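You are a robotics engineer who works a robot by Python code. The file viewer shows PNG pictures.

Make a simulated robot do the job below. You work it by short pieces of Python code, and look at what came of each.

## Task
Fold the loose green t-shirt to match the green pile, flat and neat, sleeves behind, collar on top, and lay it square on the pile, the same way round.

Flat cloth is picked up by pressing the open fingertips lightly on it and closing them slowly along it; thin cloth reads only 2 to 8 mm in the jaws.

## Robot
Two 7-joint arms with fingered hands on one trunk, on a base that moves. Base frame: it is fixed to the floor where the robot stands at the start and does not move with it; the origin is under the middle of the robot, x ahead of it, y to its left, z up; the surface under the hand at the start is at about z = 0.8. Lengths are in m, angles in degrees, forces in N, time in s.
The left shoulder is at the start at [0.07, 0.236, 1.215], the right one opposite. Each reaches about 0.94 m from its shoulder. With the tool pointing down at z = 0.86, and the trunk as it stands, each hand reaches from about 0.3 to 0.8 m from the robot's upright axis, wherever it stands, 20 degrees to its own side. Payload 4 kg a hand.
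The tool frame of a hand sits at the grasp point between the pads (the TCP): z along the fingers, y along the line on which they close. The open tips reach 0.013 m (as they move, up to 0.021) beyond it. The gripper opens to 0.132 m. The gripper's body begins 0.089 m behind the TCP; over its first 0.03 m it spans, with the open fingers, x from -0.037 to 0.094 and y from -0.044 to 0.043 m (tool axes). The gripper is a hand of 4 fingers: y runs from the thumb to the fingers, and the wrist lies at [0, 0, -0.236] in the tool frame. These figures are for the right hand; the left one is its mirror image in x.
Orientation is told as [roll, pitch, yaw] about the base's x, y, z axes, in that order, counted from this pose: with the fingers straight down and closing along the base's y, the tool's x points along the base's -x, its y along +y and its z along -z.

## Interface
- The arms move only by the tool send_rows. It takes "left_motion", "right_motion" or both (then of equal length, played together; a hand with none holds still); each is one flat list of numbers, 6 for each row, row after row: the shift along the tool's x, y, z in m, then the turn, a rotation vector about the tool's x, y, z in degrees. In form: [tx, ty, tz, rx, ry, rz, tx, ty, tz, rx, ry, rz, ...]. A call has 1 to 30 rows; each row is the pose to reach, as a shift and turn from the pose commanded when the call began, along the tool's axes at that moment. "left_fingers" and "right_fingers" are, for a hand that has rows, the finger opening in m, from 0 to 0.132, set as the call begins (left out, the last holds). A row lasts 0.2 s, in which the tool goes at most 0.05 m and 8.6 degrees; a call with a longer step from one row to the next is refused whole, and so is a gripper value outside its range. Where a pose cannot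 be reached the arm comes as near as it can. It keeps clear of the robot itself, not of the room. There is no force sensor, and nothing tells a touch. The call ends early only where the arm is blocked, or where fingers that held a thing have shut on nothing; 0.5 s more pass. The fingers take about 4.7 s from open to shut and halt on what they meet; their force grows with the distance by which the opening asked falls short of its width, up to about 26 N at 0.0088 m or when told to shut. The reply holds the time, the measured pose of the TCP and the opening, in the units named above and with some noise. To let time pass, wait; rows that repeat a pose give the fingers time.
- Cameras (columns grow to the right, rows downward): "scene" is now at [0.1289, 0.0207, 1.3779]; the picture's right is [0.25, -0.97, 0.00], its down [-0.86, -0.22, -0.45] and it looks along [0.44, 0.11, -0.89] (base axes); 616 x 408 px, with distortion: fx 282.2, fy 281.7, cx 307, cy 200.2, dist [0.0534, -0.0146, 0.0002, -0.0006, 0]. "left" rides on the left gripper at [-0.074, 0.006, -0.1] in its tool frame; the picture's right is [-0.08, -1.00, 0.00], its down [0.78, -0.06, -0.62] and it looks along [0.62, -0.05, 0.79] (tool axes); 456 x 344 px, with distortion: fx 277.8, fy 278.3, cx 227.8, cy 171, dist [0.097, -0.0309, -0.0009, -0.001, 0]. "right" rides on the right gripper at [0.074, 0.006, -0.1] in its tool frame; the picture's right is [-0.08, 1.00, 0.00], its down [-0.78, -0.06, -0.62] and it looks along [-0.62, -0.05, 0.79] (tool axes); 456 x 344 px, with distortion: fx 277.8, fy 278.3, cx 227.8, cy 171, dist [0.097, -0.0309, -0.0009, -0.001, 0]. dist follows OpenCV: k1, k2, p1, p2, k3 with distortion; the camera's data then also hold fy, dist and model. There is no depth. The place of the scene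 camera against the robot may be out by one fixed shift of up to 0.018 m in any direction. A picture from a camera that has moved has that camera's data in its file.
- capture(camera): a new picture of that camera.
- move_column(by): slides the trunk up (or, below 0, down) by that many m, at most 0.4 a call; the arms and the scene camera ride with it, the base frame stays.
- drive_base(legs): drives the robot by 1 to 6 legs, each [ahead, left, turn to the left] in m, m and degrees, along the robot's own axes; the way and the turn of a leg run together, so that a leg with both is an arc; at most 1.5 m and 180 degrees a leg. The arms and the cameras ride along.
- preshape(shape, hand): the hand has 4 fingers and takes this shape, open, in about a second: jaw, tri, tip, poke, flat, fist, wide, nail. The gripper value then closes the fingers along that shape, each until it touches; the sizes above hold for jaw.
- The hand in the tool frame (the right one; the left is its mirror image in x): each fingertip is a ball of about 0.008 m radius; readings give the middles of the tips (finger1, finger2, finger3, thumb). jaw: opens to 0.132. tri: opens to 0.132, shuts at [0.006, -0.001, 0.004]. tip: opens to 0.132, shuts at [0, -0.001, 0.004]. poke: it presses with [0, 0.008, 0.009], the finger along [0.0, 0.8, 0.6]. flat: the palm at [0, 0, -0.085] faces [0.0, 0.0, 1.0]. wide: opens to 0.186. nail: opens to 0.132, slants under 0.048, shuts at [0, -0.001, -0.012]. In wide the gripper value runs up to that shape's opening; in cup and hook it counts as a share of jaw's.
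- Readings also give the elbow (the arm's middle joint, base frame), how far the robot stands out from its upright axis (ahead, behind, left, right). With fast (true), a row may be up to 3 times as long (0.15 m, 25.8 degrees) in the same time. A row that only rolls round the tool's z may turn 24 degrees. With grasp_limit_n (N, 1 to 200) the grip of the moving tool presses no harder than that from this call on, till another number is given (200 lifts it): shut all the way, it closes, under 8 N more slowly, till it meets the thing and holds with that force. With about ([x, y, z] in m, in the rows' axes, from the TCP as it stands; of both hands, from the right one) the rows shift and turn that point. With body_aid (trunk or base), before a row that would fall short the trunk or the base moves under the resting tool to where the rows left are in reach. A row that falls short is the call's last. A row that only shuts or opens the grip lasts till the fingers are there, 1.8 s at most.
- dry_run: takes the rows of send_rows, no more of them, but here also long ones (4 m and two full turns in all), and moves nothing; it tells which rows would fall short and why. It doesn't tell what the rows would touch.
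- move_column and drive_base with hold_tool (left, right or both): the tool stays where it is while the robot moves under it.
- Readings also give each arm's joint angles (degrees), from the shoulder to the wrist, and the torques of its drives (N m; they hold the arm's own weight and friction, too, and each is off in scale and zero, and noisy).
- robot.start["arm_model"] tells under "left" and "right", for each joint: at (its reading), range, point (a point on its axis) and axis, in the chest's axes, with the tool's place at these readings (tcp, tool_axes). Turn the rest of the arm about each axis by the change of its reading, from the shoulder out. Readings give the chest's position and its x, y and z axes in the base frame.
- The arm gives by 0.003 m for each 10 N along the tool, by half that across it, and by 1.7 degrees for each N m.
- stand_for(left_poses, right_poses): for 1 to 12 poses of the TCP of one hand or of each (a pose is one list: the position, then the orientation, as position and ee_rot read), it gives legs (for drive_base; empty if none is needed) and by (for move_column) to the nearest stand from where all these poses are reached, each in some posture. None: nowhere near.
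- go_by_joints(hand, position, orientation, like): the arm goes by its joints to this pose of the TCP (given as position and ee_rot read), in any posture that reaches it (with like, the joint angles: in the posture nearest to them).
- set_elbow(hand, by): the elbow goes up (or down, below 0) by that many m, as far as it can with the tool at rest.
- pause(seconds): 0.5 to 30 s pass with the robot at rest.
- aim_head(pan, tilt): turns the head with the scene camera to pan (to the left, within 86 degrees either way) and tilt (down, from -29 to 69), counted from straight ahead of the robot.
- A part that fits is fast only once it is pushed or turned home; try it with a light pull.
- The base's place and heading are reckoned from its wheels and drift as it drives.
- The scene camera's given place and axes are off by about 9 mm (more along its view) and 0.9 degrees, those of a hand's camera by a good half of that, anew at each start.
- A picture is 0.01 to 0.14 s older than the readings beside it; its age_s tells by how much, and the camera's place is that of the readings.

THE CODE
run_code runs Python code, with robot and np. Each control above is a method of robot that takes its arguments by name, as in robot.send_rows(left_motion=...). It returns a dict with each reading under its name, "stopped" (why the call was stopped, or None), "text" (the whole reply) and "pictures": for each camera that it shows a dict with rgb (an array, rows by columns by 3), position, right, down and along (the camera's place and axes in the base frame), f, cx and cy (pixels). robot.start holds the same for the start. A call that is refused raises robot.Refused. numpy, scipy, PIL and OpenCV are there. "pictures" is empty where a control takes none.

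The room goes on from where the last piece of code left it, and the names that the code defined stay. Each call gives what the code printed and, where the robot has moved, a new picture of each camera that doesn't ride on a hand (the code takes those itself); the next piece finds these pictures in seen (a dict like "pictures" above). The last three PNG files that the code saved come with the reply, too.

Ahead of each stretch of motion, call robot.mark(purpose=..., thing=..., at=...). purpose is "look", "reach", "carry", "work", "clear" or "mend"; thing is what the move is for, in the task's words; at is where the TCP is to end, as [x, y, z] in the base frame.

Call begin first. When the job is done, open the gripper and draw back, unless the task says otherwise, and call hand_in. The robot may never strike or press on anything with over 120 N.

Request:
begin()

```text
The code runs in /workdir/runs/start0.
time_s: 0.0
left_position: [0.474, 0.378, 1.0254]
left_ee_rot: [0.0, 0.6, 0.1]
left_finger_gap: 0.1318
left_shape: jaw
left_fingertips: [[-0.0233, 0.0742, 0.0051], [0.0005, 0.0744, 0.0049], [0.023, 0.0742, 0.0049], [0.0001, -0.0758, 0.0041]]
left_joint angles: [-24.8, 137.5, 17.7, 112.6, -57.8, 32.7, -129.7]
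left_joint torques: [11.09, 7.37, 5.83, -3.58, -0.04, -0.04, 0.07]
left_elbow: [0.2069, 0.4631, 1.4409]
right_position: [0.409, -0.0376, 1.0575]
right_ee_rot: [-0.3, 0.6, -0.3]
right_finger_gap: 0.1318
right_shape: jaw
right_fingertips: [[0.0226, 0.0747, 0.0047], [0.0002, 0.0738, 0.0057], [-0.0225, 0.074, 0.0048], [0.0, -0.0744, 0.0037]]
right_joint angles: [129.4, 18.7, -104.7, 117.9, -70.8, 32.5, 100.1]
right_joint torques: [15.67, 0.84, 6.16, -3.98, 0.06, 0.05, 0.1]
right_elbow: [0.337, -0.3179, 1.4241]
trunk travel left (down, up): [-0.694, 0.246]
robot x, y, heading: [-0.0039, 0.0012, 0.1]
stands out: [0.58, 0.29, 0.55, 0.38]
chest position: [0.0038, 0.0015, 1.2147]
chest axes: [[1.0, 0.0, -0.0031], [0.0, 1.0, -0.0011], [0.0031, 0.0011, 1.0]]
head pan, tilt: [14.4, 63.1]
at 0 s; pictures: scene
```

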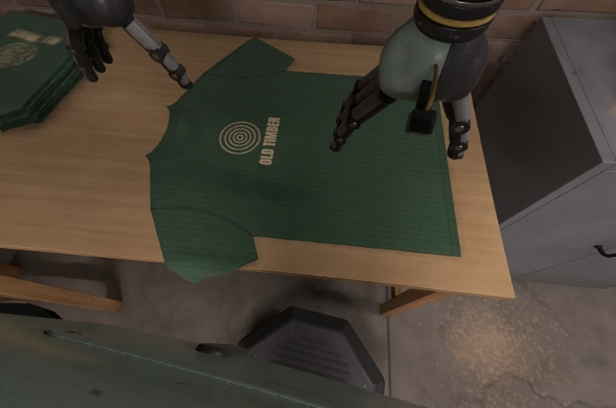

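```python
import numpy as np, cv2, json
from PIL import Image
print(robot.start.keys())
for k,v in robot.start.items():
    if k not in ('pictures',):
        print(k, str(v)[:1500])
pics={}
for c in ['scene','left','right']:
    r=robot.capture(camera=c)
    p=r['pictures'][c]
    pics[c]=p
    print(c,{k:v for k,v in p.items() if k!='rgb'})
    im=Image.fromarray(p['rgb']); im=im.resize((im.width*2,im.height*2),Image.LANCZOS); im.save(f'{c}0.png')
```

```text
dict_keys(['stopped', 'text', 'time_s', 'left_position', 'left_ee_rot', 'left_finger_gap', 'left_shape', 'left_fingertips', 'left_joint angles', 'left_joint torques', 'left_elbow', 'right_position', 'right_ee_rot', 'right_finger_gap', 'right_shape', 'right_fingertips', 'right_joint angles', 'right_joint torques', 'right_elbow', 'trunk travel left (down, up)', 'robot x, y, heading', 'stands out', 'chest position', 'chest axes', 'head pan, tilt', 'pictures', 'arm_model'])
stopped None
text time_s: 0.0
left_position: [0.474, 0.378, 1.0254]
left_ee_rot: [0.0, 0.6, 0.1]
left_finger_gap: 0.1318
left_shape: jaw
left_fingertips: [[-0.0233, 0.0742, 0.0051], [0.0005, 0.0744, 0.0049], [0.023, 0.0742, 0.0049], [0.0001, -0.0758, 0.0041]]
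left_joint angles: [-24.8, 137.5, 17.7, 112.6, -57.8, 32.7, -129.7]
left_joint torques: [11.09, 7.37, 5.83, -3.58, -0.04, -0.04, 0.07]
left_elbow: [0.2069, 0.4631, 1.4409]
right_position: [0.409, -0.0376, 1.0575]
right_ee_rot: [-0.3, 0.6, -0.3]
right_finger_gap: 0.1318
right_shape: jaw
right_fingertips: [[0.0226, 0.0747, 0.0047], [0.0002, 0.0738, 0.0057], [-0.0225, 0.074, 0.0048], [0.0, -0.0744, 0.0037]]
right_joint angles: [129.4, 18.7, -104.7, 117.9, -70.8, 32.5, 100.1]
right_joint torques: [15.67, 0.84, 6.16, -3.98, 0.06, 0.05, 0.1]
right_elbow: [0.337, -0.3179, 1.4241]
trunk travel left (down, up): [-0.694, 0.246]
robot x, y, heading: [-0.0039, 0.0012, 0.1]
stands out: [0.58, 0.29, 0.55, 0.38]
chest position: [0.0038, 0.0015, 1.2147]
chest axes: [[1.0, 0.0, -0.0031], [0.0, 1.0, -0.0011], [0.0031, 0.0011, 1.0]]
head pan, tilt: [14.4, 63.1]
time_s 0.0
left_position [0.474, 0.378, 1.0254]
left_ee_rot [0.0, 0.6, 0.1]
left_finger_gap 0.1318
left_shape jaw
left_fingertips [[-0.0233, 0.0742, 0.0051], [0.0005, 0.0744, 0.0049], [0.023, 0.0742, 0.0049], [0.0001, -0.0758, 0.0041]]
left_joint angles [-24.8, 137.5, 17.7, 112.6, -57.8, 32.7, -129.7]
left_joint torques [11.09, 7.37, 5.83, -3.58, -0.04, -0.04, 0.07]
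left_elbow [0.2069, 0.4631, 1.4409]
right_position [0.409, -0.0376, 1.0575]
right_ee_rot [-0.3, 0.6, -0.3]
right_finger_gap 0.1318
right_shape jaw
right_fingertips [[0.0226, 0.0747, 0.0047], [0.0002, 0.0738, 0.0057], [-0.0225, 0.074, 0.0048], [0.0, -0.0744, 0.0037]]
right_joint angles [129.4, 18.7, -104.7, 117.9, -70.8, 32.5, 100.1]
right_joint torques [15.67, 0.84, 6.16, -3.98, 0.06, 0.05, 0.1]
right_elbow [0.337, -0.3179, 1.4241]
trunk travel left (down, up) [-0.694, 0.246]
robot x, y, heading [-0.0039, 0.0012, 0.1]
stands out [0.58, 0.29, 0.55, 0.38]
chest position [0.0038, 0.0015, 1.2147]
chest axes [[1.0, 0.0, -0.0031], [0.0, 1.0, -0.0011], [0.0031, 0.0011, 1.0]]
head pan, tilt [14.4, 63.1]
arm_model {'left': {'at': [-24.83, 137.5, 17.69, 112.6, -57.84, 32.69, -129.69], 'range': [[-66.0, 170.0], [-23.0, 147.0], [-147.0, 147.0], [2.0, 144.0], [-84.0, 84.0], [-115.0, 115.0], [-172.0, 172.0]], 'point': [[0.0662, 0.1609, 0.0007], [0.0662, 0.2342, 0.0007], [0.0983, 0.3045, 0.0707], [0.2029, 0.4615, 0.2271], [0.4363, 0.3479, 0.1172], [0.4686, 0.3751, 0.0511], [0.4683, 0.3752, -0.0039]], 'axis': [[0.0, -1.0, -0.0011], [0.9088, 0.0005, -0.4172], [-0.3076, -0.6749, -0.6708], [0.0077, 0.7032, -0.711], [-0.6496, -0.537, -0.5382], [-0.6395, 0.7688, 0.0047], [0.0048, -0.0022, 1.0]], 'slides': [False, False, False, False, False, False, False], 'tcp': [0.4675, 0.3756, -0.1853], 'tool_axes': [[-1.0, -0.0011, 0.0048], [-0.0011, 1.0, 0.0022], [-0.0048, 0.0022, -1.0]]}, 'right': {'at': [129.42, 18.71, -104.73, 117.93, -70.79, 32.53, 100.07], 'range': [[-66.0, 170.0], [-23.0, 147.0], [-147.0, 147.0], [2.0, 144.0], [-84.0, 84.0], [-115.0, 115.0], [-172.0, 172.0]], 'point': [[0.0662, -0.1636, 0.0003], [0.0662, -0.2369, 0.0002], [0.1423, -0.2704, 0.0631], [0.3323, -0.3198, 0.2099], [0.362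, -0.0463, 0.1482], [0.4033, -0.0393, 0.0819], [0.4031, -0.0394, 0.0269]], 'axis': [[0.0, -1.0, -0.0011], [0.6374, 0.0009, -0.7705], [0.7298, -0.3215, 0.6034], [-0.5536, 0.2399, 0.7975], [0.8327, 0.1451, 0.5344], [-0.1704, 0.9854, -0.0021], [-0.0034, -0.0027, -1.0]], 'slides': [False, False, False, False, False, False, False], 'tcp': [0.4025, -0.0399, -0.1545], 'tool_axes': [[-1.0, 0.0046, 0.0034], [0.0046, 1.0
scene {'position': array([0.1289, 0.0207, 1.3779]), 'right': array([ 2.484e-01, -9.687e-01,  3.000e-04]), 'down': array([-0.865 , -0.2219, -0.4501]), 'along': array([ 0.436 ,  0.1115, -0.893 ]), 'f': 282.2, 'cx': 307.0, 'cy': 200.2, 'fy': 281.7, 'dist': array([ 0.0534, -0.0146,  0.0002, -0.0006,  0.    ]), 'model': 'radial', 'age_s': 0.092}
left {'position': array([0.5485, 0.3834, 1.1246]), 'right': array([ 7.790e-02, -9.969e-01, -5.000e-04]), 'down': array([-0.778 , -0.0612,  0.6254]), 'along': array([-0.6235, -0.0482, -0.7803]), 'f': 277.8, 'cx': 227.8, 'cy': 171.0, 'fy': 278.3, 'dist': array([ 0.097 , -0.0309, -0.0009, -0.001 ,  0.    ]), 'model': 'radial', 'age_s': 0.074}
right {'position': array([ 0.337 , -0.0302,  1.1588]), 'right': array([ 0.0826,  0.9966, -0.006 ]), 'down': array([ 0.7905, -0.0618,  0.6094]), 'along': array([ 0.6069, -0.055 , -0.7929]), 'f': 277.8, 'cx': 227.8, 'cy': 171.0, 'fy': 278.3, 'dist': array([ 0.097 , -0.0309, -0.0009, -0.001 ,  0.    ]), 'model': 'radial', 'age_s': 0.068}
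at 0 s; pictures: scene0.png, left0.png, right0.png
```

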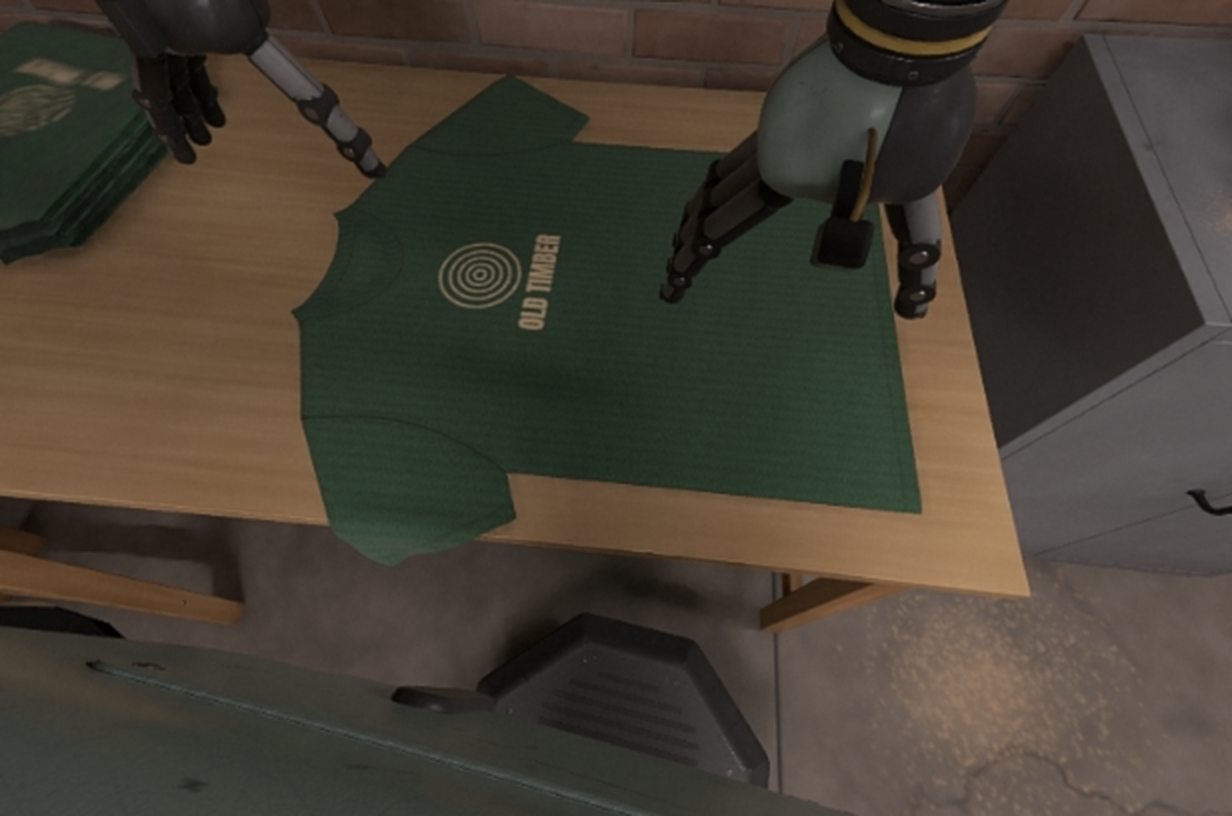

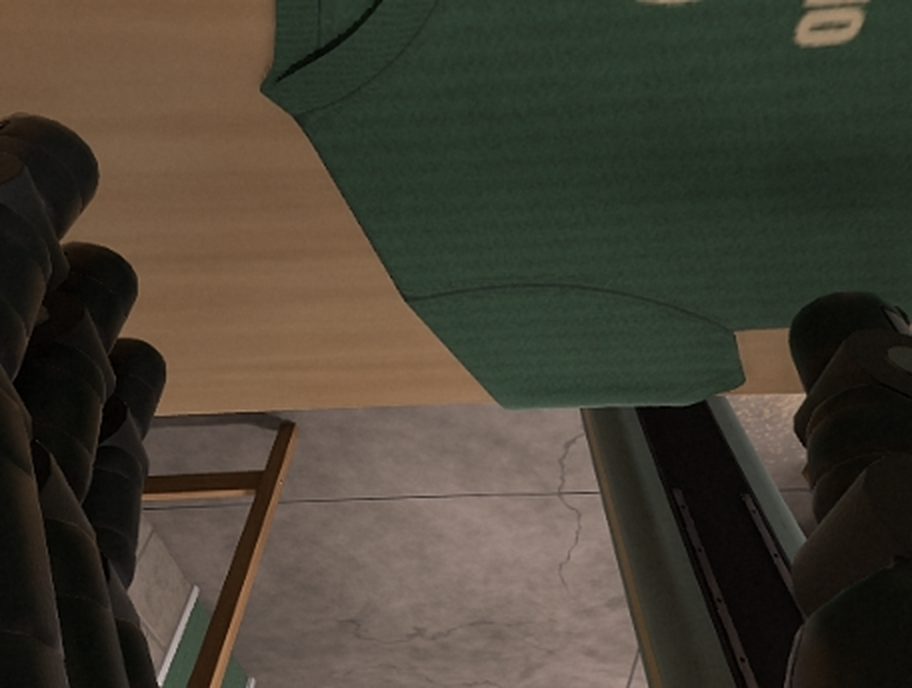

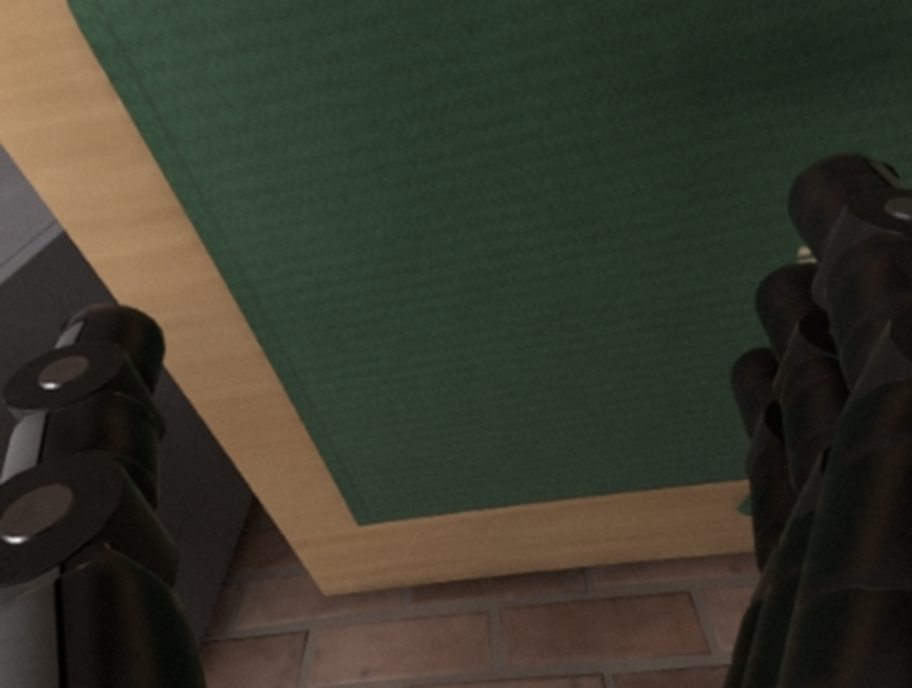

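```python
def ray(p,u,v):
    K=np.array([[p['f'],0,p['cx']],[0,p.get('fy',p['f']),p['cy']],[0,0,1]])
    q=cv2.undistortPoints(np.array([[[u,v]]],float),K,np.array(p['dist'],float))[0,0]
    d=q[0]*np.array(p['right'])+q[1]*np.array(p['down'])+np.array(p['along'])
    return np.array(p['position']),d/np.linalg.norm(d)
def bp(p,u,v,z=0.8):
    o,d=ray(p,u,v); return o+d*(z-o[2])/d[2]
def proj(p,X):
    X=np.atleast_2d(X)-np.array(p['position'])
    z=X@np.array(p['along']); x=X@np.array(p['right'])/z; y=X@np.array(p['down'])/z
    k1,k2,p1,p2,k3=p['dist']; r2=x*x+y*y
    s=1+k1*r2+k2*r2*r2+k3*r2**3
    xd=x*s+2*p1*x*y+p2*(r2+2*x*x); yd=y*s+p1*(r2+2*y*y)+2*p2*x*y
    u=p['f']*xd+p['cx']; v=p.get('fy',p['f'])*yd+p['cy']
    bad=(z<=0.01)|(r2>3.2)
    u[bad]=-1e3; v[bad]=-1e3
    return np.stack([u,v],1)
def ortho(p,z=0.8,xr=(0.15,1.0),yr=(-0.4,1.1),s=800,grid=0.1,gain=1.4,name=None):
    # picture: up=+x, right=-y
    H=int((xr[1]-xr[0])*s); W=int((yr[1]-yr[0])*s)
    vv,uu=np.mgrid[0:H,0:W]
    X=np.stack([xr[1]-vv/s,yr[1]-uu/s,np.full(vv.shape,z)],-1).reshape(-1,3)
    uv=proj(p,X).reshape(H,W,2).astype(np.float32)
    im=cv2.remap(p['rgb'],uv[...,0],uv[...,1],cv2.INTER_CUBIC)
    im=np.clip(im.astype(float)*gain,0,255).astype(np.uint8)
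    if grid:
        ov=im.copy()
        for x in np.arange(np.ceil(xr[0]/grid)*grid,xr[1],grid):
            v=int(round((xr[1]-x)*s)); cv2.line(ov,(0,v),(W,v),(255,255,255),1); cv2.putText(im,f'{x:.2f}',(2,v-2),0,0.45,(255,255,0),1);cv2.putText(ov,f'{x:.2f}',(2,v-2),0,0.45,(255,255,0),1)
        for y in np.arange(np.ceil(yr[0]/grid)*grid,yr[1],grid):
            u=int(round((yr[1]-y)*s)); cv2.line(ov,(u,0),(u,H),(255,255,255),1); cv2.putText(im,f'{y:.2f}',(u+2,12),0,0.45,(255,255,0),1);cv2.putText(ov,f'{y:.2f}',(u+2,12),0,0.45,(255,255,0),1)
        im=cv2.addWeighted(im,0.8,ov,0.2,0)
    if name: Image.fromarray(im).save(name)
    return im
def show(p,name,k=2,gain=1.3,box=None):
    a=p['rgb']
    if box: a=a[box[1]:box[3],box[0]:box[2]]
    a=np.clip(a.astype(float)*gain,0,255).astype(np.uint8)
    im=Image.fromarray(a); im.resize((int(im.width*k),int(im.height*k)),Image.LANCZOS).save(name)
ortho(pics['scene'],name='o0.png')
robot.mark(purpose='look',thing='green pile',at=[0.474,0.378,1.025])
r=robot.aim_head(pan=55,tilt=50)
p1=robot.capture(camera='scene')['pictures']['scene']
show(p1,'s1.png'); ortho(p1,name='o1.png',yr=(0,1.5))
print({k:v for k,v in p1.items() if k!='rgb'})
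```

```text
{'position': array([0.11  , 0.0807, 1.3977]), 'right': array([ 0.8181, -0.575 , -0.0019]), 'down': array([-0.4427, -0.6278, -0.6402]), 'along': array([ 0.3669,  0.5246, -0.7682]), 'f': 282.2, 'cx': 307.0, 'cy': 200.2, 'fy': 281.7, 'dist': array([ 0.0534, -0.0146,  0.0002, -0.0006,  0.    ]), 'model': 'radial', 'age_s': 0.066}
at 1 s; pictures: scene, o0.png, s1.png, o1.png
```

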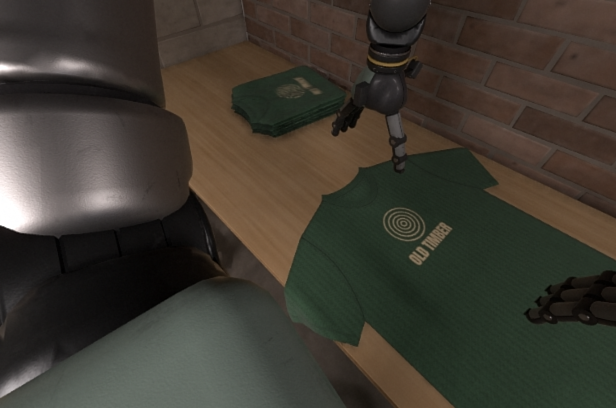

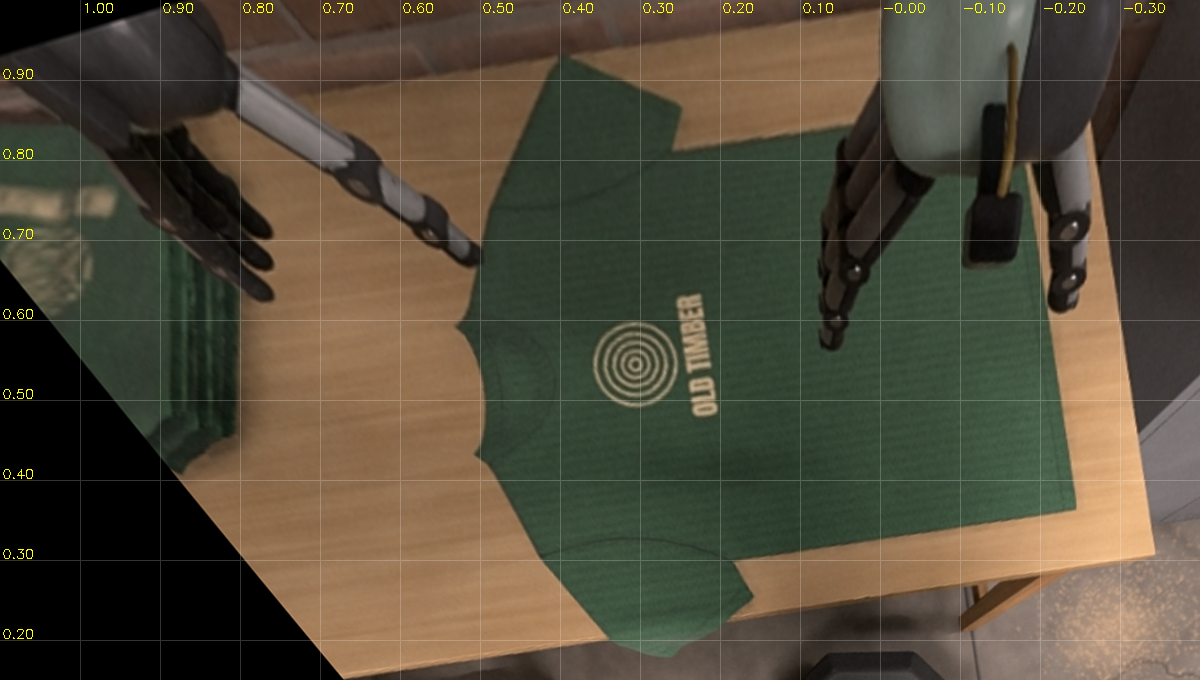

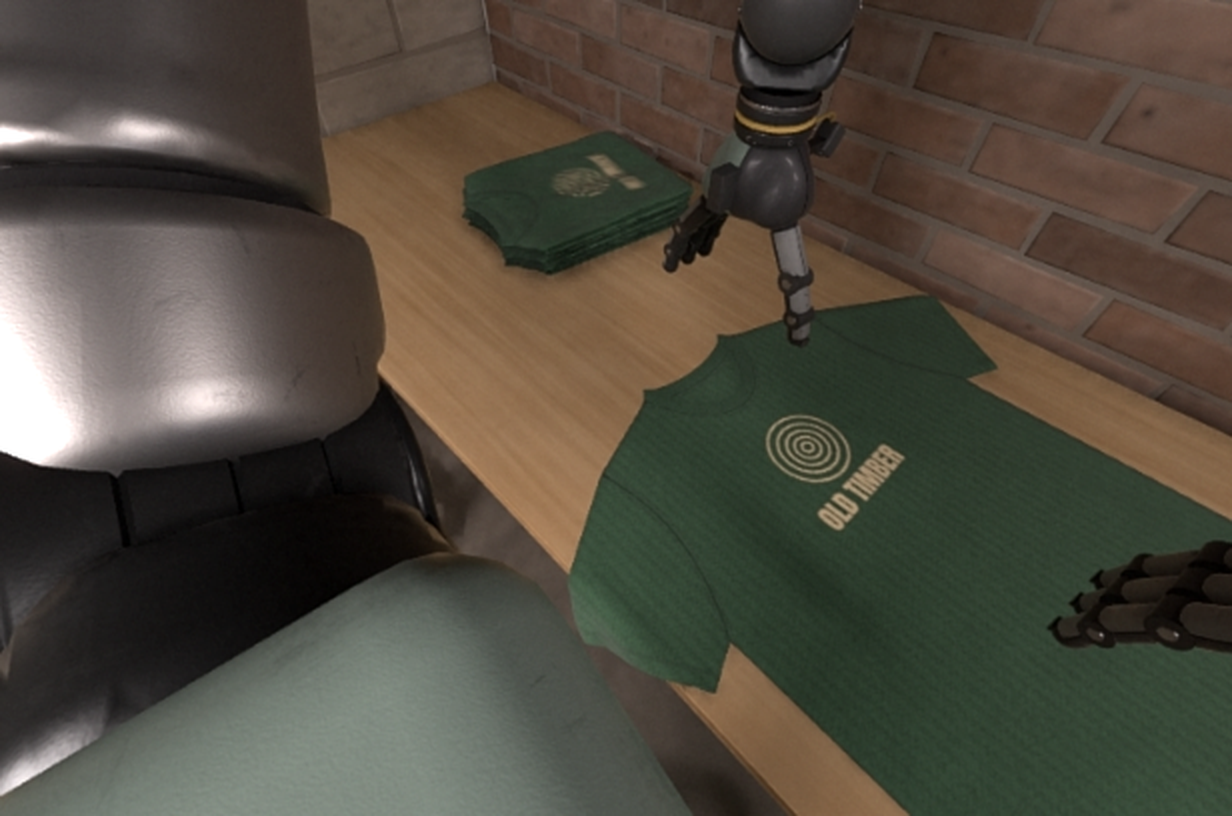

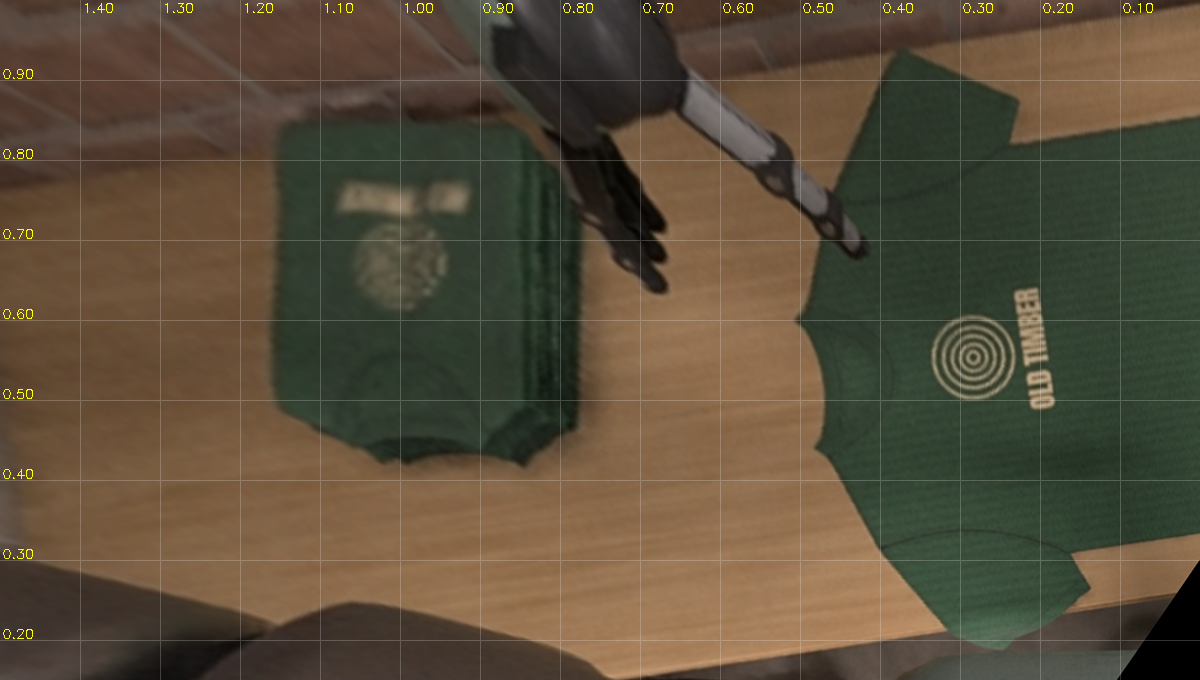

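```python
import time, os
print(os.cpu_count())
def avg(cam,n=6):
    ps=[robot.capture(camera=cam)['pictures'][cam] for _ in range(n)]
    p=dict(ps[-1]); p['rgb']=np.mean([q['rgb'].astype(float) for q in ps],0).round().astype(np.uint8)
    for k in ['position','right','down','along']: p[k]=np.mean([q[k] for q in ps],0)
    return p
p1=avg('scene'); pl0=avg('left'); pr0=avg('right'); p0=pics['scene']
show(p1,'a.png',k=8,gain=1.8,box=(220,50,360,150))
show(pl0,'b.png',k=5,gain=2.2,box=(110,0,300,100))
ortho(p1,z=0.853,xr=(0.3,0.9),yr=(0.65,1.2),s=1500,grid=0.05,gain=1.8,name='c.png')
print(robot.capture(camera='scene')['text'])
```

```text
2
taken
at 1 s; pictures: a.png, b.png, c.png
```

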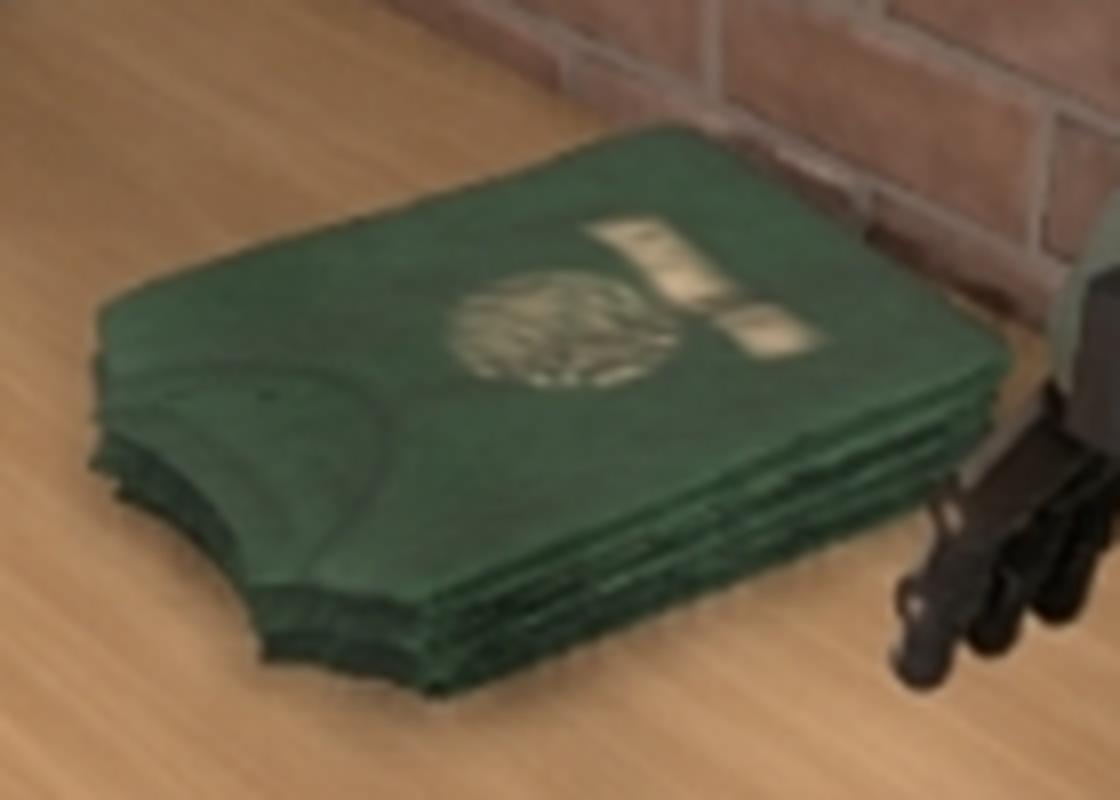

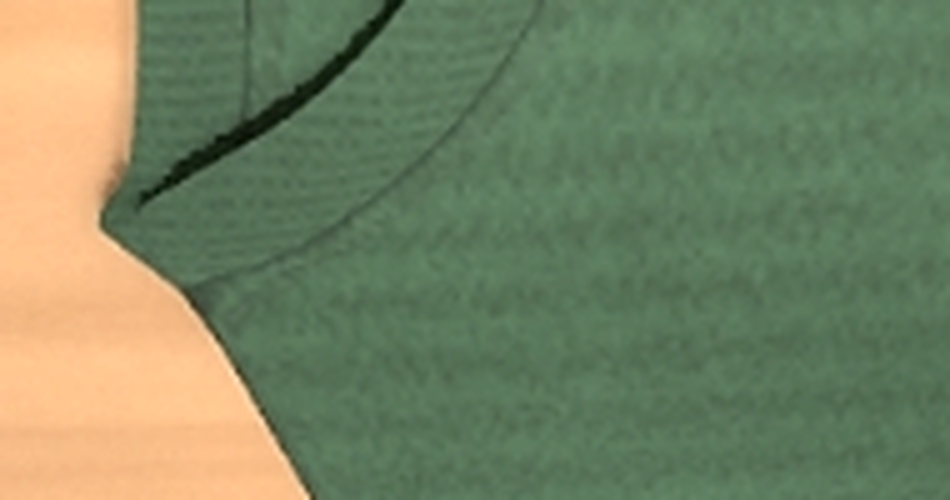

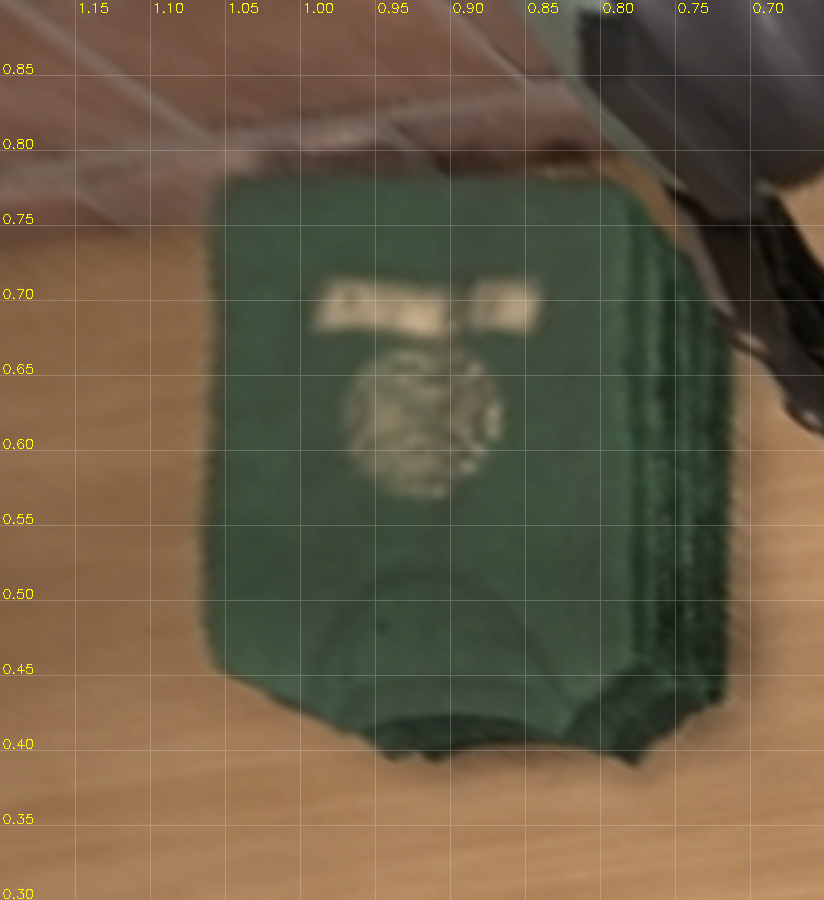

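```python
from scipy.spatial.transform import Rotation as Rot
from scipy.optimize import least_squares
h=lambda U,V:((U+0.5)/2-0.5,(V+0.5)/2-0.5)
for n,(U,V) in dict(legR=(763,628),legR2=(775,570),legL=(240,622),legL2=(243,603)).items(): print(n,bp(p0,*h(U,V),0.0).round(3))
for z in (0.15,0.25,0.35): print('base',z,[bp(p0,*h(*q),z).round(3) for q in [(588,613),(695,640),(768,765),(480,682)]])
print('legL from left',bp(pl0,*h(290,425),0).round(3))
F={'hpsN':{'p0':(292,313),'pl':(261,90),'p1':(644,391)},
'pitN':{'p0':(508,473),'pl':(736,332),'p1':(731,645)},
'slvN':{'p0':(515,517),'pl':(745,384),'p1':(716,692)},
'shN':{'p0':(302,416),'pl':(406,299),'p1':(603,474)},
'slvF':{'p0':(589,118),'pr':(739,511),'p1':(997,369)},
'hpsF':{'p0':(334,214),'p1':(719,335)},
'tipF':{'p0':(511,75),'p1':(932,295)},
'pitF':{'p0':(574,141),'p1':(969,379)},
'logo':{'p0':(480,275),'p1':(807,447)},
'hemN':{'p0':(921,513)},'hemF':{'pr':(360,525)},'tabFR':{'pr':(325,595)},'tabNR':{'p0':(1029,595)}}
C={'p0':p0,'p1':p1,'pl':pl0,'pr':pr0}
for n,o in F.items():
    print(n,{c:bp(C[c],*h(*q),0.8)[:2].round(3).tolist() for c,q in o.items()})
def R_of(e): return Rot.from_euler('xyz',e,degrees=True).as_matrix()@np.diag([-1,1,-1.])
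S=robot.start
for hand in ('left','right'):
    T=np.array(S[hand+'_position'])+np.array(S[hand+'_fingertips'])@R_of(S[hand+'_ee_rot']).T
    print(hand,proj(p0,T).round(1).tolist(),proj(p1,T).round(1).tolist())
def mark(p,pts,name,k=4,box=None,gain=1.8):
    a=p['rgb']; box=box or (0,0,a.shape[1],a.shape[0])
    a=np.clip(a[box[1]:box[3],box[0]:box[2]].astype(float)*gain,0,255).astype(np.uint8)
    a=cv2.resize(a,None,fx=k,fy=k,interpolation=cv2.INTER_CUBIC)
    for u,v in pts:
        cv2.circle(a,(int((u-box[0]+0.5)*k),int((v-box[1]+0.5)*k)),3,(255,0,0),-1)
    Image.fromarray(a).save(name)
TT=np.vstack([np.array(S[hd+'_position'])+np.array(S[hd+'_fingertips'])@R_of(S[hd+'_ee_rot']).T for hd in ('left','right')])
mark(p0,proj(p0,TT),'a.png',k=3,box=(50,20,500,200)); mark(p1,proj(p1,TT),'b.png',k=4,box=(300,90,616,350))
```

```text
legR [ 0.329 -0.274  0.   ]
legR2 [ 0.463 -0.285  0.   ]
legL [0.058 0.865 0.   ]
legL2 [0.095 0.88  0.   ]
base 0.15 [array([0.246, 0.106, 0.15 ]), array([ 0.251, -0.114,  0.15 ]), array([ 0.082, -0.278,  0.15 ]), array([0.077, 0.274, 0.15 ])]
base 0.25 [array([0.237, 0.099, 0.25 ]), array([ 0.241, -0.103,  0.25 ]), array([ 0.086, -0.254,  0.25 ]), array([0.081, 0.253, 0.25 ])]
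base 0.35 [array([0.227, 0.092, 0.35 ]), array([ 0.231, -0.092,  0.35 ]), array([ 0.09, -0.23,  0.35]), array([0.085, 0.233, 0.35 ])]
legL from left [-0.696  0.771  0.   ]
hpsN {'p0': [0.43, 0.504], 'pl': [0.454, 0.481], 'p1': [0.44, 0.48]}
pitN {'p0': [0.298, 0.182], 'pl': [0.314, 0.162], 'p1': [0.307, 0.16]}
slvN {'p0': [0.255, 0.159], 'pl': [0.265, 0.136], 'p1': [0.266, 0.137]}
shN {'p0': [0.306, 0.425], 'pl': [0.325, 0.401], 'p1': [0.316, 0.4]}
slvF {'p0': [0.866, 0.249], 'pr': [0.848, 0.214], 'p1': [0.872, 0.225]}
hpsF {'p0': [0.591, 0.529], 'p1': [0.601, 0.504]}
tipF {'p0': [0.93, 0.395], 'p1': [0.939, 0.377]}
pitF {'p0': [0.812, 0.257], 'p1': [0.823, 0.236]}
logo {'p0': [0.544, 0.305], 'p1': [0.553, 0.284]}
hemN {'p0': [0.364, -0.245]}
hemF {'pr': [0.848, -0.178]}
tabFR {'pr': [0.982, -0.245]}
tabNR {'p0': [0.308, -0.343]}
left [[127.5, 61.5], [120.4, 69.9], [113.6, 78.4], [199.8, 85.6]] [[353.9, 126.7], [345.6, 130.3], [337.6, 134.0], [397.1, 169.1]]
right [[340.5, 144.2], [344.2, 132.9], [347.1, 121.0], [449.8, 152.1]] [[519.7, 306.2], [530.3, 296.7], [540.6, 286.2], [691.6, 425.8]]
at 1 s; pictures: a.png, b.png
```

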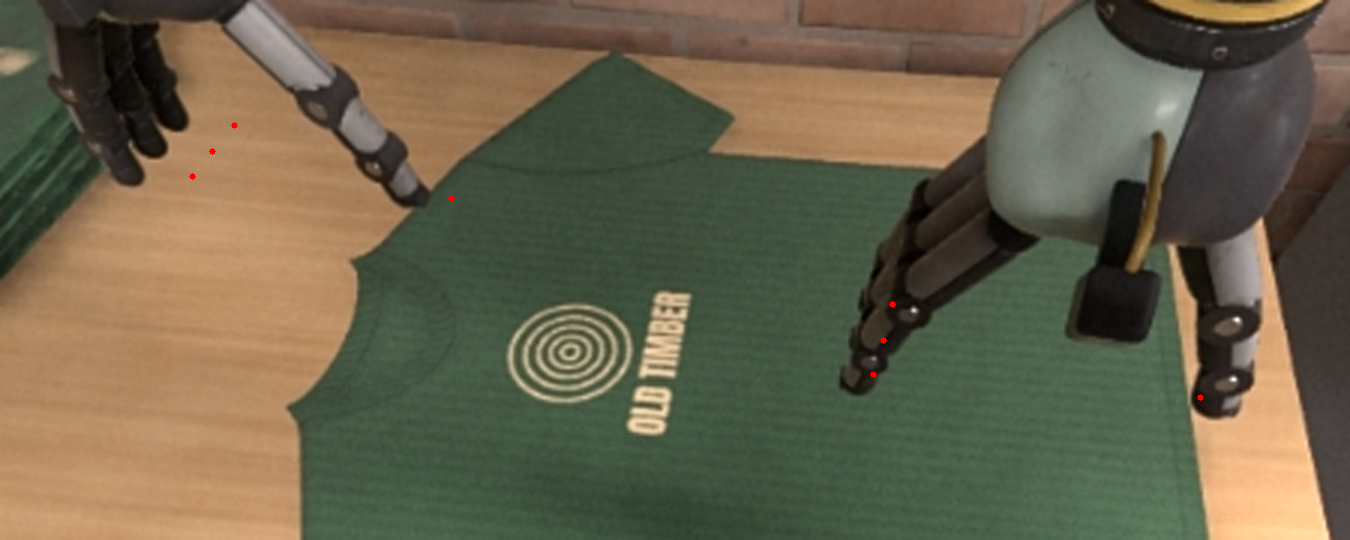

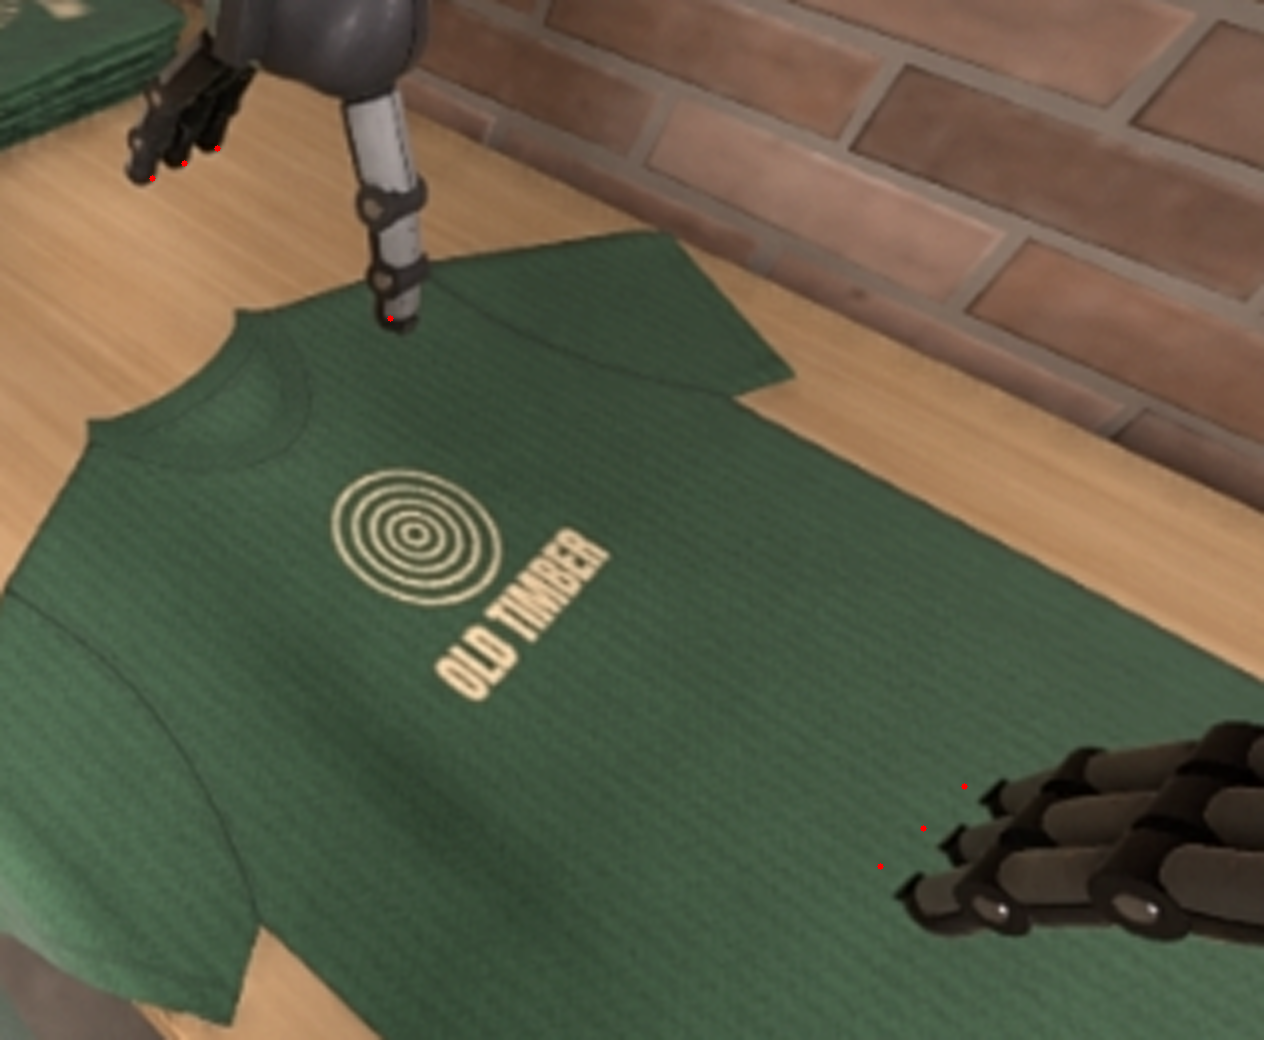

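```python
def circ(p,T,name,k=2.5,gain=3.0):
    a=np.clip((p['rgb']/255.)**0.6*255*1.3,0,255).astype(np.uint8)
    a=cv2.resize(a,None,fx=k,fy=k,interpolation=cv2.INTER_CUBIC)
    for X in T:
        d=X-p['position']; d/=np.linalg.norm(d); e1=np.cross(d,[0.3,0.2,1]); e1/=np.linalg.norm(e1); e2=np.cross(d,e1)
        P=np.array([X+0.008*(np.cos(t)*e1+np.sin(t)*e2) for t in np.linspace(0,6.283,24)])
        for u,v in proj(p,P): cv2.circle(a,(int((u+.5)*k),int((v+.5)*k)),1,(255,0,0),-1)
    Image.fromarray(a).save(name)
circ(pl0,TT[:4],'a.png'); circ(pr0,TT[4:],'b.png')
```

```text
at 1 s; pictures: a.png, b.png
```

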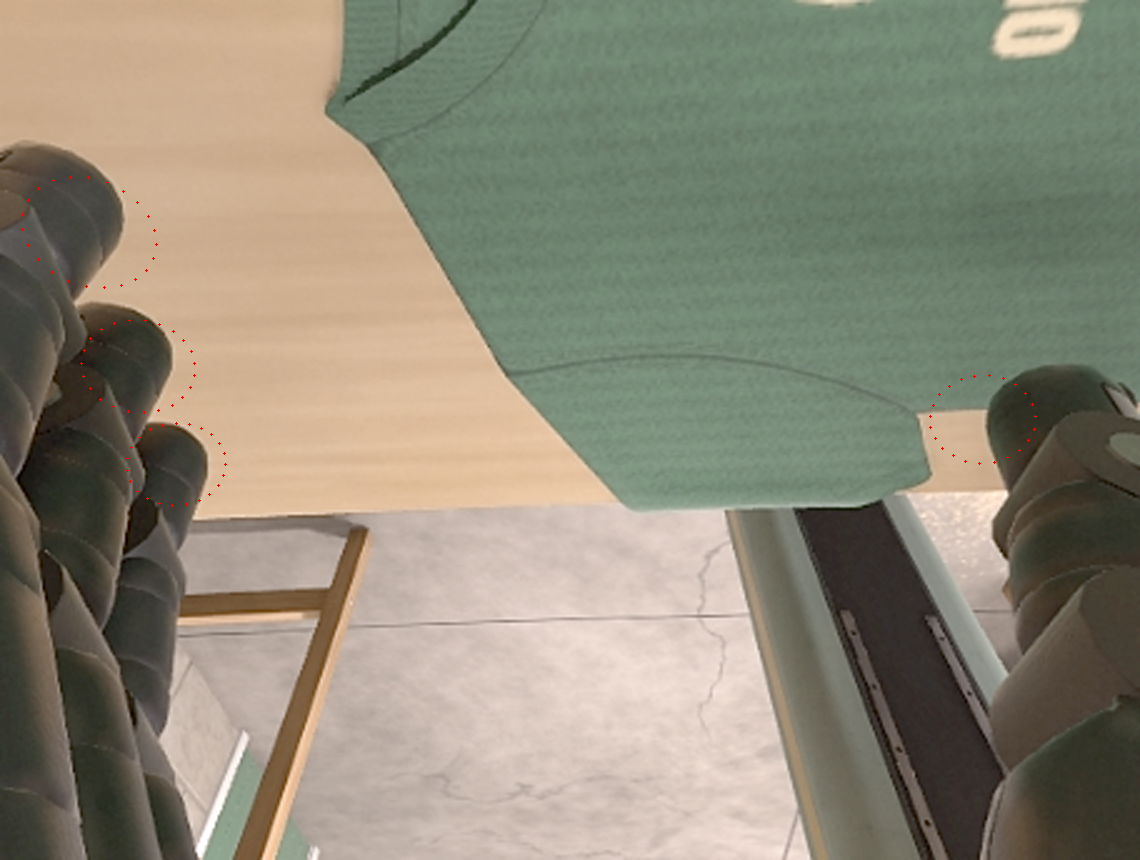

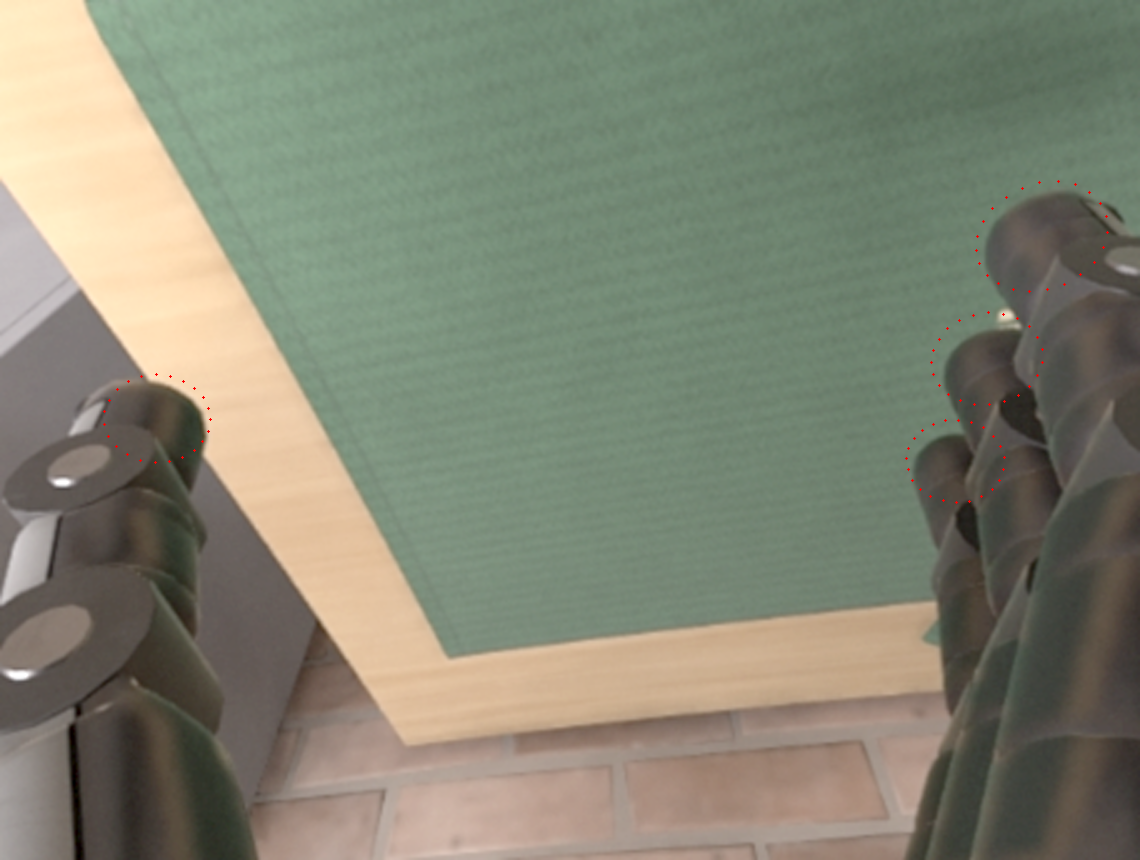

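```python
def corr(p,par,shift=np.zeros(3)):
    q=dict(p); M=np.stack([p['right'],p['down'],p['along']],1)
    U,_,Vt=np.linalg.svd(M); M=U@Vt
    q['position']=np.array(p['position'])+M@par[:3]+shift
    M2=M@Rot.from_rotvec(par[3:6]).as_matrix()
    q['right'],q['down'],q['along']=M2.T
    return q
z_=lambda U,V,k,b=(0,0):((U+.5)/k-.5+b[0],(V+.5)/k-.5+b[1])
camof={'p0':'scene','p1':'scene','pl':'left','pr':'right'}
tipobs=[]  # (pic, X, uv, sigma)
for i,q in enumerate([(175,119),(152,146),(128,174),(415,196)]): tipobs.append(('p0',TT[i],z_(*q,3,(50,20)),2))
for i,q in ((4,(856,380)),(7,(1215,398))): tipobs.append(('p0',TT[i],z_(*q,3,(50,20)),2))
for i,q in ((2,(141,170)),(1,(177,155)),(0,(212,140)),(3,(398,318)),(4,(922,905)),(5,(965,848)),(6,(1003,798))): tipobs.append(('p1',TT[i],z_(*q,4,(300,90)),2))
for i,q in enumerate([(48,200),(112,353),(163,463),(1045,418)]): tipobs.append(('pl',TT[i],z_(*q,2.5),3))
for i,q in enumerate([(1060,248),(1000,375),(958,474),(152,425)]): tipobs.append(('pr',TT[4+i],z_(*q,2.5),3))
names=list(F)
def unpack(x):
    cal={'scene':x[0:6],'left':x[6:12],'right':x[12:18]}; sh=x[18:21]; zt=x[21]
    return cal,sh,zt
def res(x):
    cal,sh,zt=unpack(x); r=[]
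    Cc={c:corr(C[c],cal[camof[c]],sh if camof[c]=='scene' else np.zeros(3)) for c in C}
    for j,n in enumerate(names):
        X=np.array([*x[22+2*j:24+2*j],zt])
        for c,q in F[n].items(): r+=list((proj(Cc[c],X)[0]-h(*q))/0.7)
    for c,X,uv,s in tipobs: r+=list((proj(Cc[c],X)[0]-uv)/s)
    r+=list(cal['scene'][:3]/[0.006,0.006,0.012])+list(cal['scene'][3:]/0.012)
    for c in ('left','right'): r+=list(cal[c][:3]/[0.003,0.003,0.007])+list(cal[c][3:]/0.007)
    r+=list(sh/0.009)+[(zt-0.8)/0.02]
    return np.array(r)
x0=np.concatenate([np.zeros(21),[0.8]]+[bp(C[list(F[n])[0]],*h(*list(F[n].values())[0]))[:2] for n in names])
sol=least_squares(res,x0); cal,sh,zt=unpack(sol.x)
print({k:np.r_[v[:3],np.degrees(v[3:])].round(4).tolist() for k,v in cal.items()},sh.round(4),zt, sol.cost)
print('sd zt',np.sqrt(np.linalg.inv(sol.jac.T@sol.jac)[21,21]))
PT={n:sol.x[22+2*j:24+2*j] for j,n in enumerate(names)}
for n in PT: print(n,PT[n].round(3))
print(res(sol.x).round(1))
```

```text
{'scene': [-0.0009, -0.0109, 0.0273, 0.1514, 0.3938, 0.8802], 'left': [-0.0029, 0.0009, 0.0123, 0.2526, 0.0056, -0.335], 'right': [-0.0024, -0.0037, 0.0025, -0.9394, 0.7049, -0.0291]} [-0.0028 -0.0094 -0.0018] 0.8006793991016325 33.92654986704525
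sd zt 0.0022955615201385123
hpsN [0.449 0.481]
pitN [0.315 0.171]
slvN [0.272 0.148]
shN [0.325 0.404]
slvF [0.861 0.224]
hpsF [0.604 0.501]
tipF [0.929 0.368]
pitF [0.814 0.235]
logo [0.554 0.286]
hemN [ 0.371 -0.241]
hemF [ 0.858 -0.174]
tabFR [ 0.996 -0.242]
tabNR [ 0.315 -0.334]
[-0.1 -1.1  0.3  0.4 -0.  -0.8  0.1 -0.   0.7  1.3  0.1 -1.4  0.8  0.7
 -0.4 -1.9 -1.1  0.6  0.8  0.7 -0.5 -0.3 -0.1  0.   0.9  1.   0.5  0.9
 -0.3 -0.   0.5 -0.3 -0.7 -0.  -0.8 -0.2  0.5  0.6  0.3 -0.5 -0.5  0.3
  0.  -0.2 -0.1  0.1  0.  -0.   0.   0.   0.   0.   0.   0.   0.1  0.4
  0.   0.4  0.3  0.2 -1.5 -0.1 -0.3 -0.8 -1.8 -0.3 -0.1  0.5 -0.5  0.4
 -0.6  0.4 -1.  -0.3  1.  -1.4  0.9  0.5  1.4  0.9  0.6  0.2 -0.2  0.1
 -1.2 -0.  -0.2  0.  -0.6 -0.1 -0.5 -0.9  0.5 -0.7  0.   0.3 -0.1 -1.8
  2.3  0.2  0.6  1.3 -1.   0.3  1.8  0.6  0.  -0.8 -0.8 -1.2  0.4 -2.3
  1.8 -0.1 -0.3 -1.  -0.2  0. ]
at 1 s; pictures: none, as the robot has not moved
```

```python
def fix(p,cam): return corr(p,cal[cam],sh if cam=='scene' else np.zeros(3))
midH=(PT['hpsN']+PT['hpsF'])/2; midhem=(PT['hemN']+PT['hemF'])/2
ax=midH-midhem; print('len',np.linalg.norm(ax),'ang',np.degrees(np.arctan2(-ax[0],ax[1])))
e=PT['tabFR']-PT['tabNR']; print('table ang',np.degrees(np.arctan2(e[1],e[0])),np.linalg.norm(e))
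q0=fix(p0,'scene'); q1=fix(p1,'scene')
E=np.array([bp(q0,*h(*q))[:2] for q in [(5,496),(320,525),(600,550),(1029,595)]]); print(E.round(3), np.degrees(np.arctan(-np.polyfit(E[:,1],E[:,0],1)[0])))
TH=np.radians(7.7)
A=np.array([np.cos(TH),np.sin(TH),0]); B=np.array([-np.sin(TH),np.cos(TH),0]); Z=np.array([0,0,1.])
W=lambda a,b,z:a*A+b*B+z*Z
ab=lambda X:np.array([X[0]*A[0]+X[1]*A[1],X[0]*B[0]+X[1]*B[1]]+list(X[2:]))
for n in PT: print(n,ab(PT[n]).round(3))
def orthoT(p,z=0.803,ar=(0.15,1.0),br=(-0.45,0.65),s=1000,grid=0.05,gain=1.7,name=None,pts=()):
    q=dict(p); M=np.stack([A,B,Z])
    for k in ('position','right','down','along'): q[k]=M@np.array(p[k])
    im=ortho(q,z,ar,br,s,grid,gain)
    for a,b in pts: cv2.circle(im,(int((br[1]-b)*s),int((ar[1]-a)*s)),3,(255,0,0),-1)
    if name: Image.fromarray(im).save(name)
    return im
orthoT(q0,name='a.png',pts=[ab(PT[n]) for n in PT])
orthoT(q1,z=0.855,ar=(0.2,1.0),br=(0.4,1.3),name='b.png',s=1200)
for n,(U,V) in dict(legR=(763,628),legR2=(775,570),legL=(240,622),legL2=(243,603)).items(): print(n,ab(bp(q0,*h(U,V),0.0)).round(3))
```

```text
len 0.7041750221988305 ang 7.175218266759741
table ang 7.697920125315278 0.6874376365246859
[[ 0.182  0.64 ]
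 [ 0.222  0.333]
 [ 0.26   0.059]
 [ 0.315 -0.334]] 7.831375345794774
hpsN [0.509 0.417]
pitN [0.335 0.127]
slvN [0.289 0.11 ]
shN [0.376 0.356]
slvF [0.884 0.107]
hpsF [0.665 0.416]
tipF [0.97  0.241]
pitF [0.838 0.124]
logo [0.587 0.209]
hemN [ 0.335 -0.288]
hemF [ 0.826 -0.288]
tabFR [ 0.955 -0.373]
tabNR [ 0.267 -0.373]
legR [ 0.303 -0.317 -0.   ]
legR2 [ 0.431 -0.348  0.   ]
legL [0.208 0.832 0.   ]
legL2 [0.246 0.842 0.   ]
at 1 s; pictures: a.png, b.png
```

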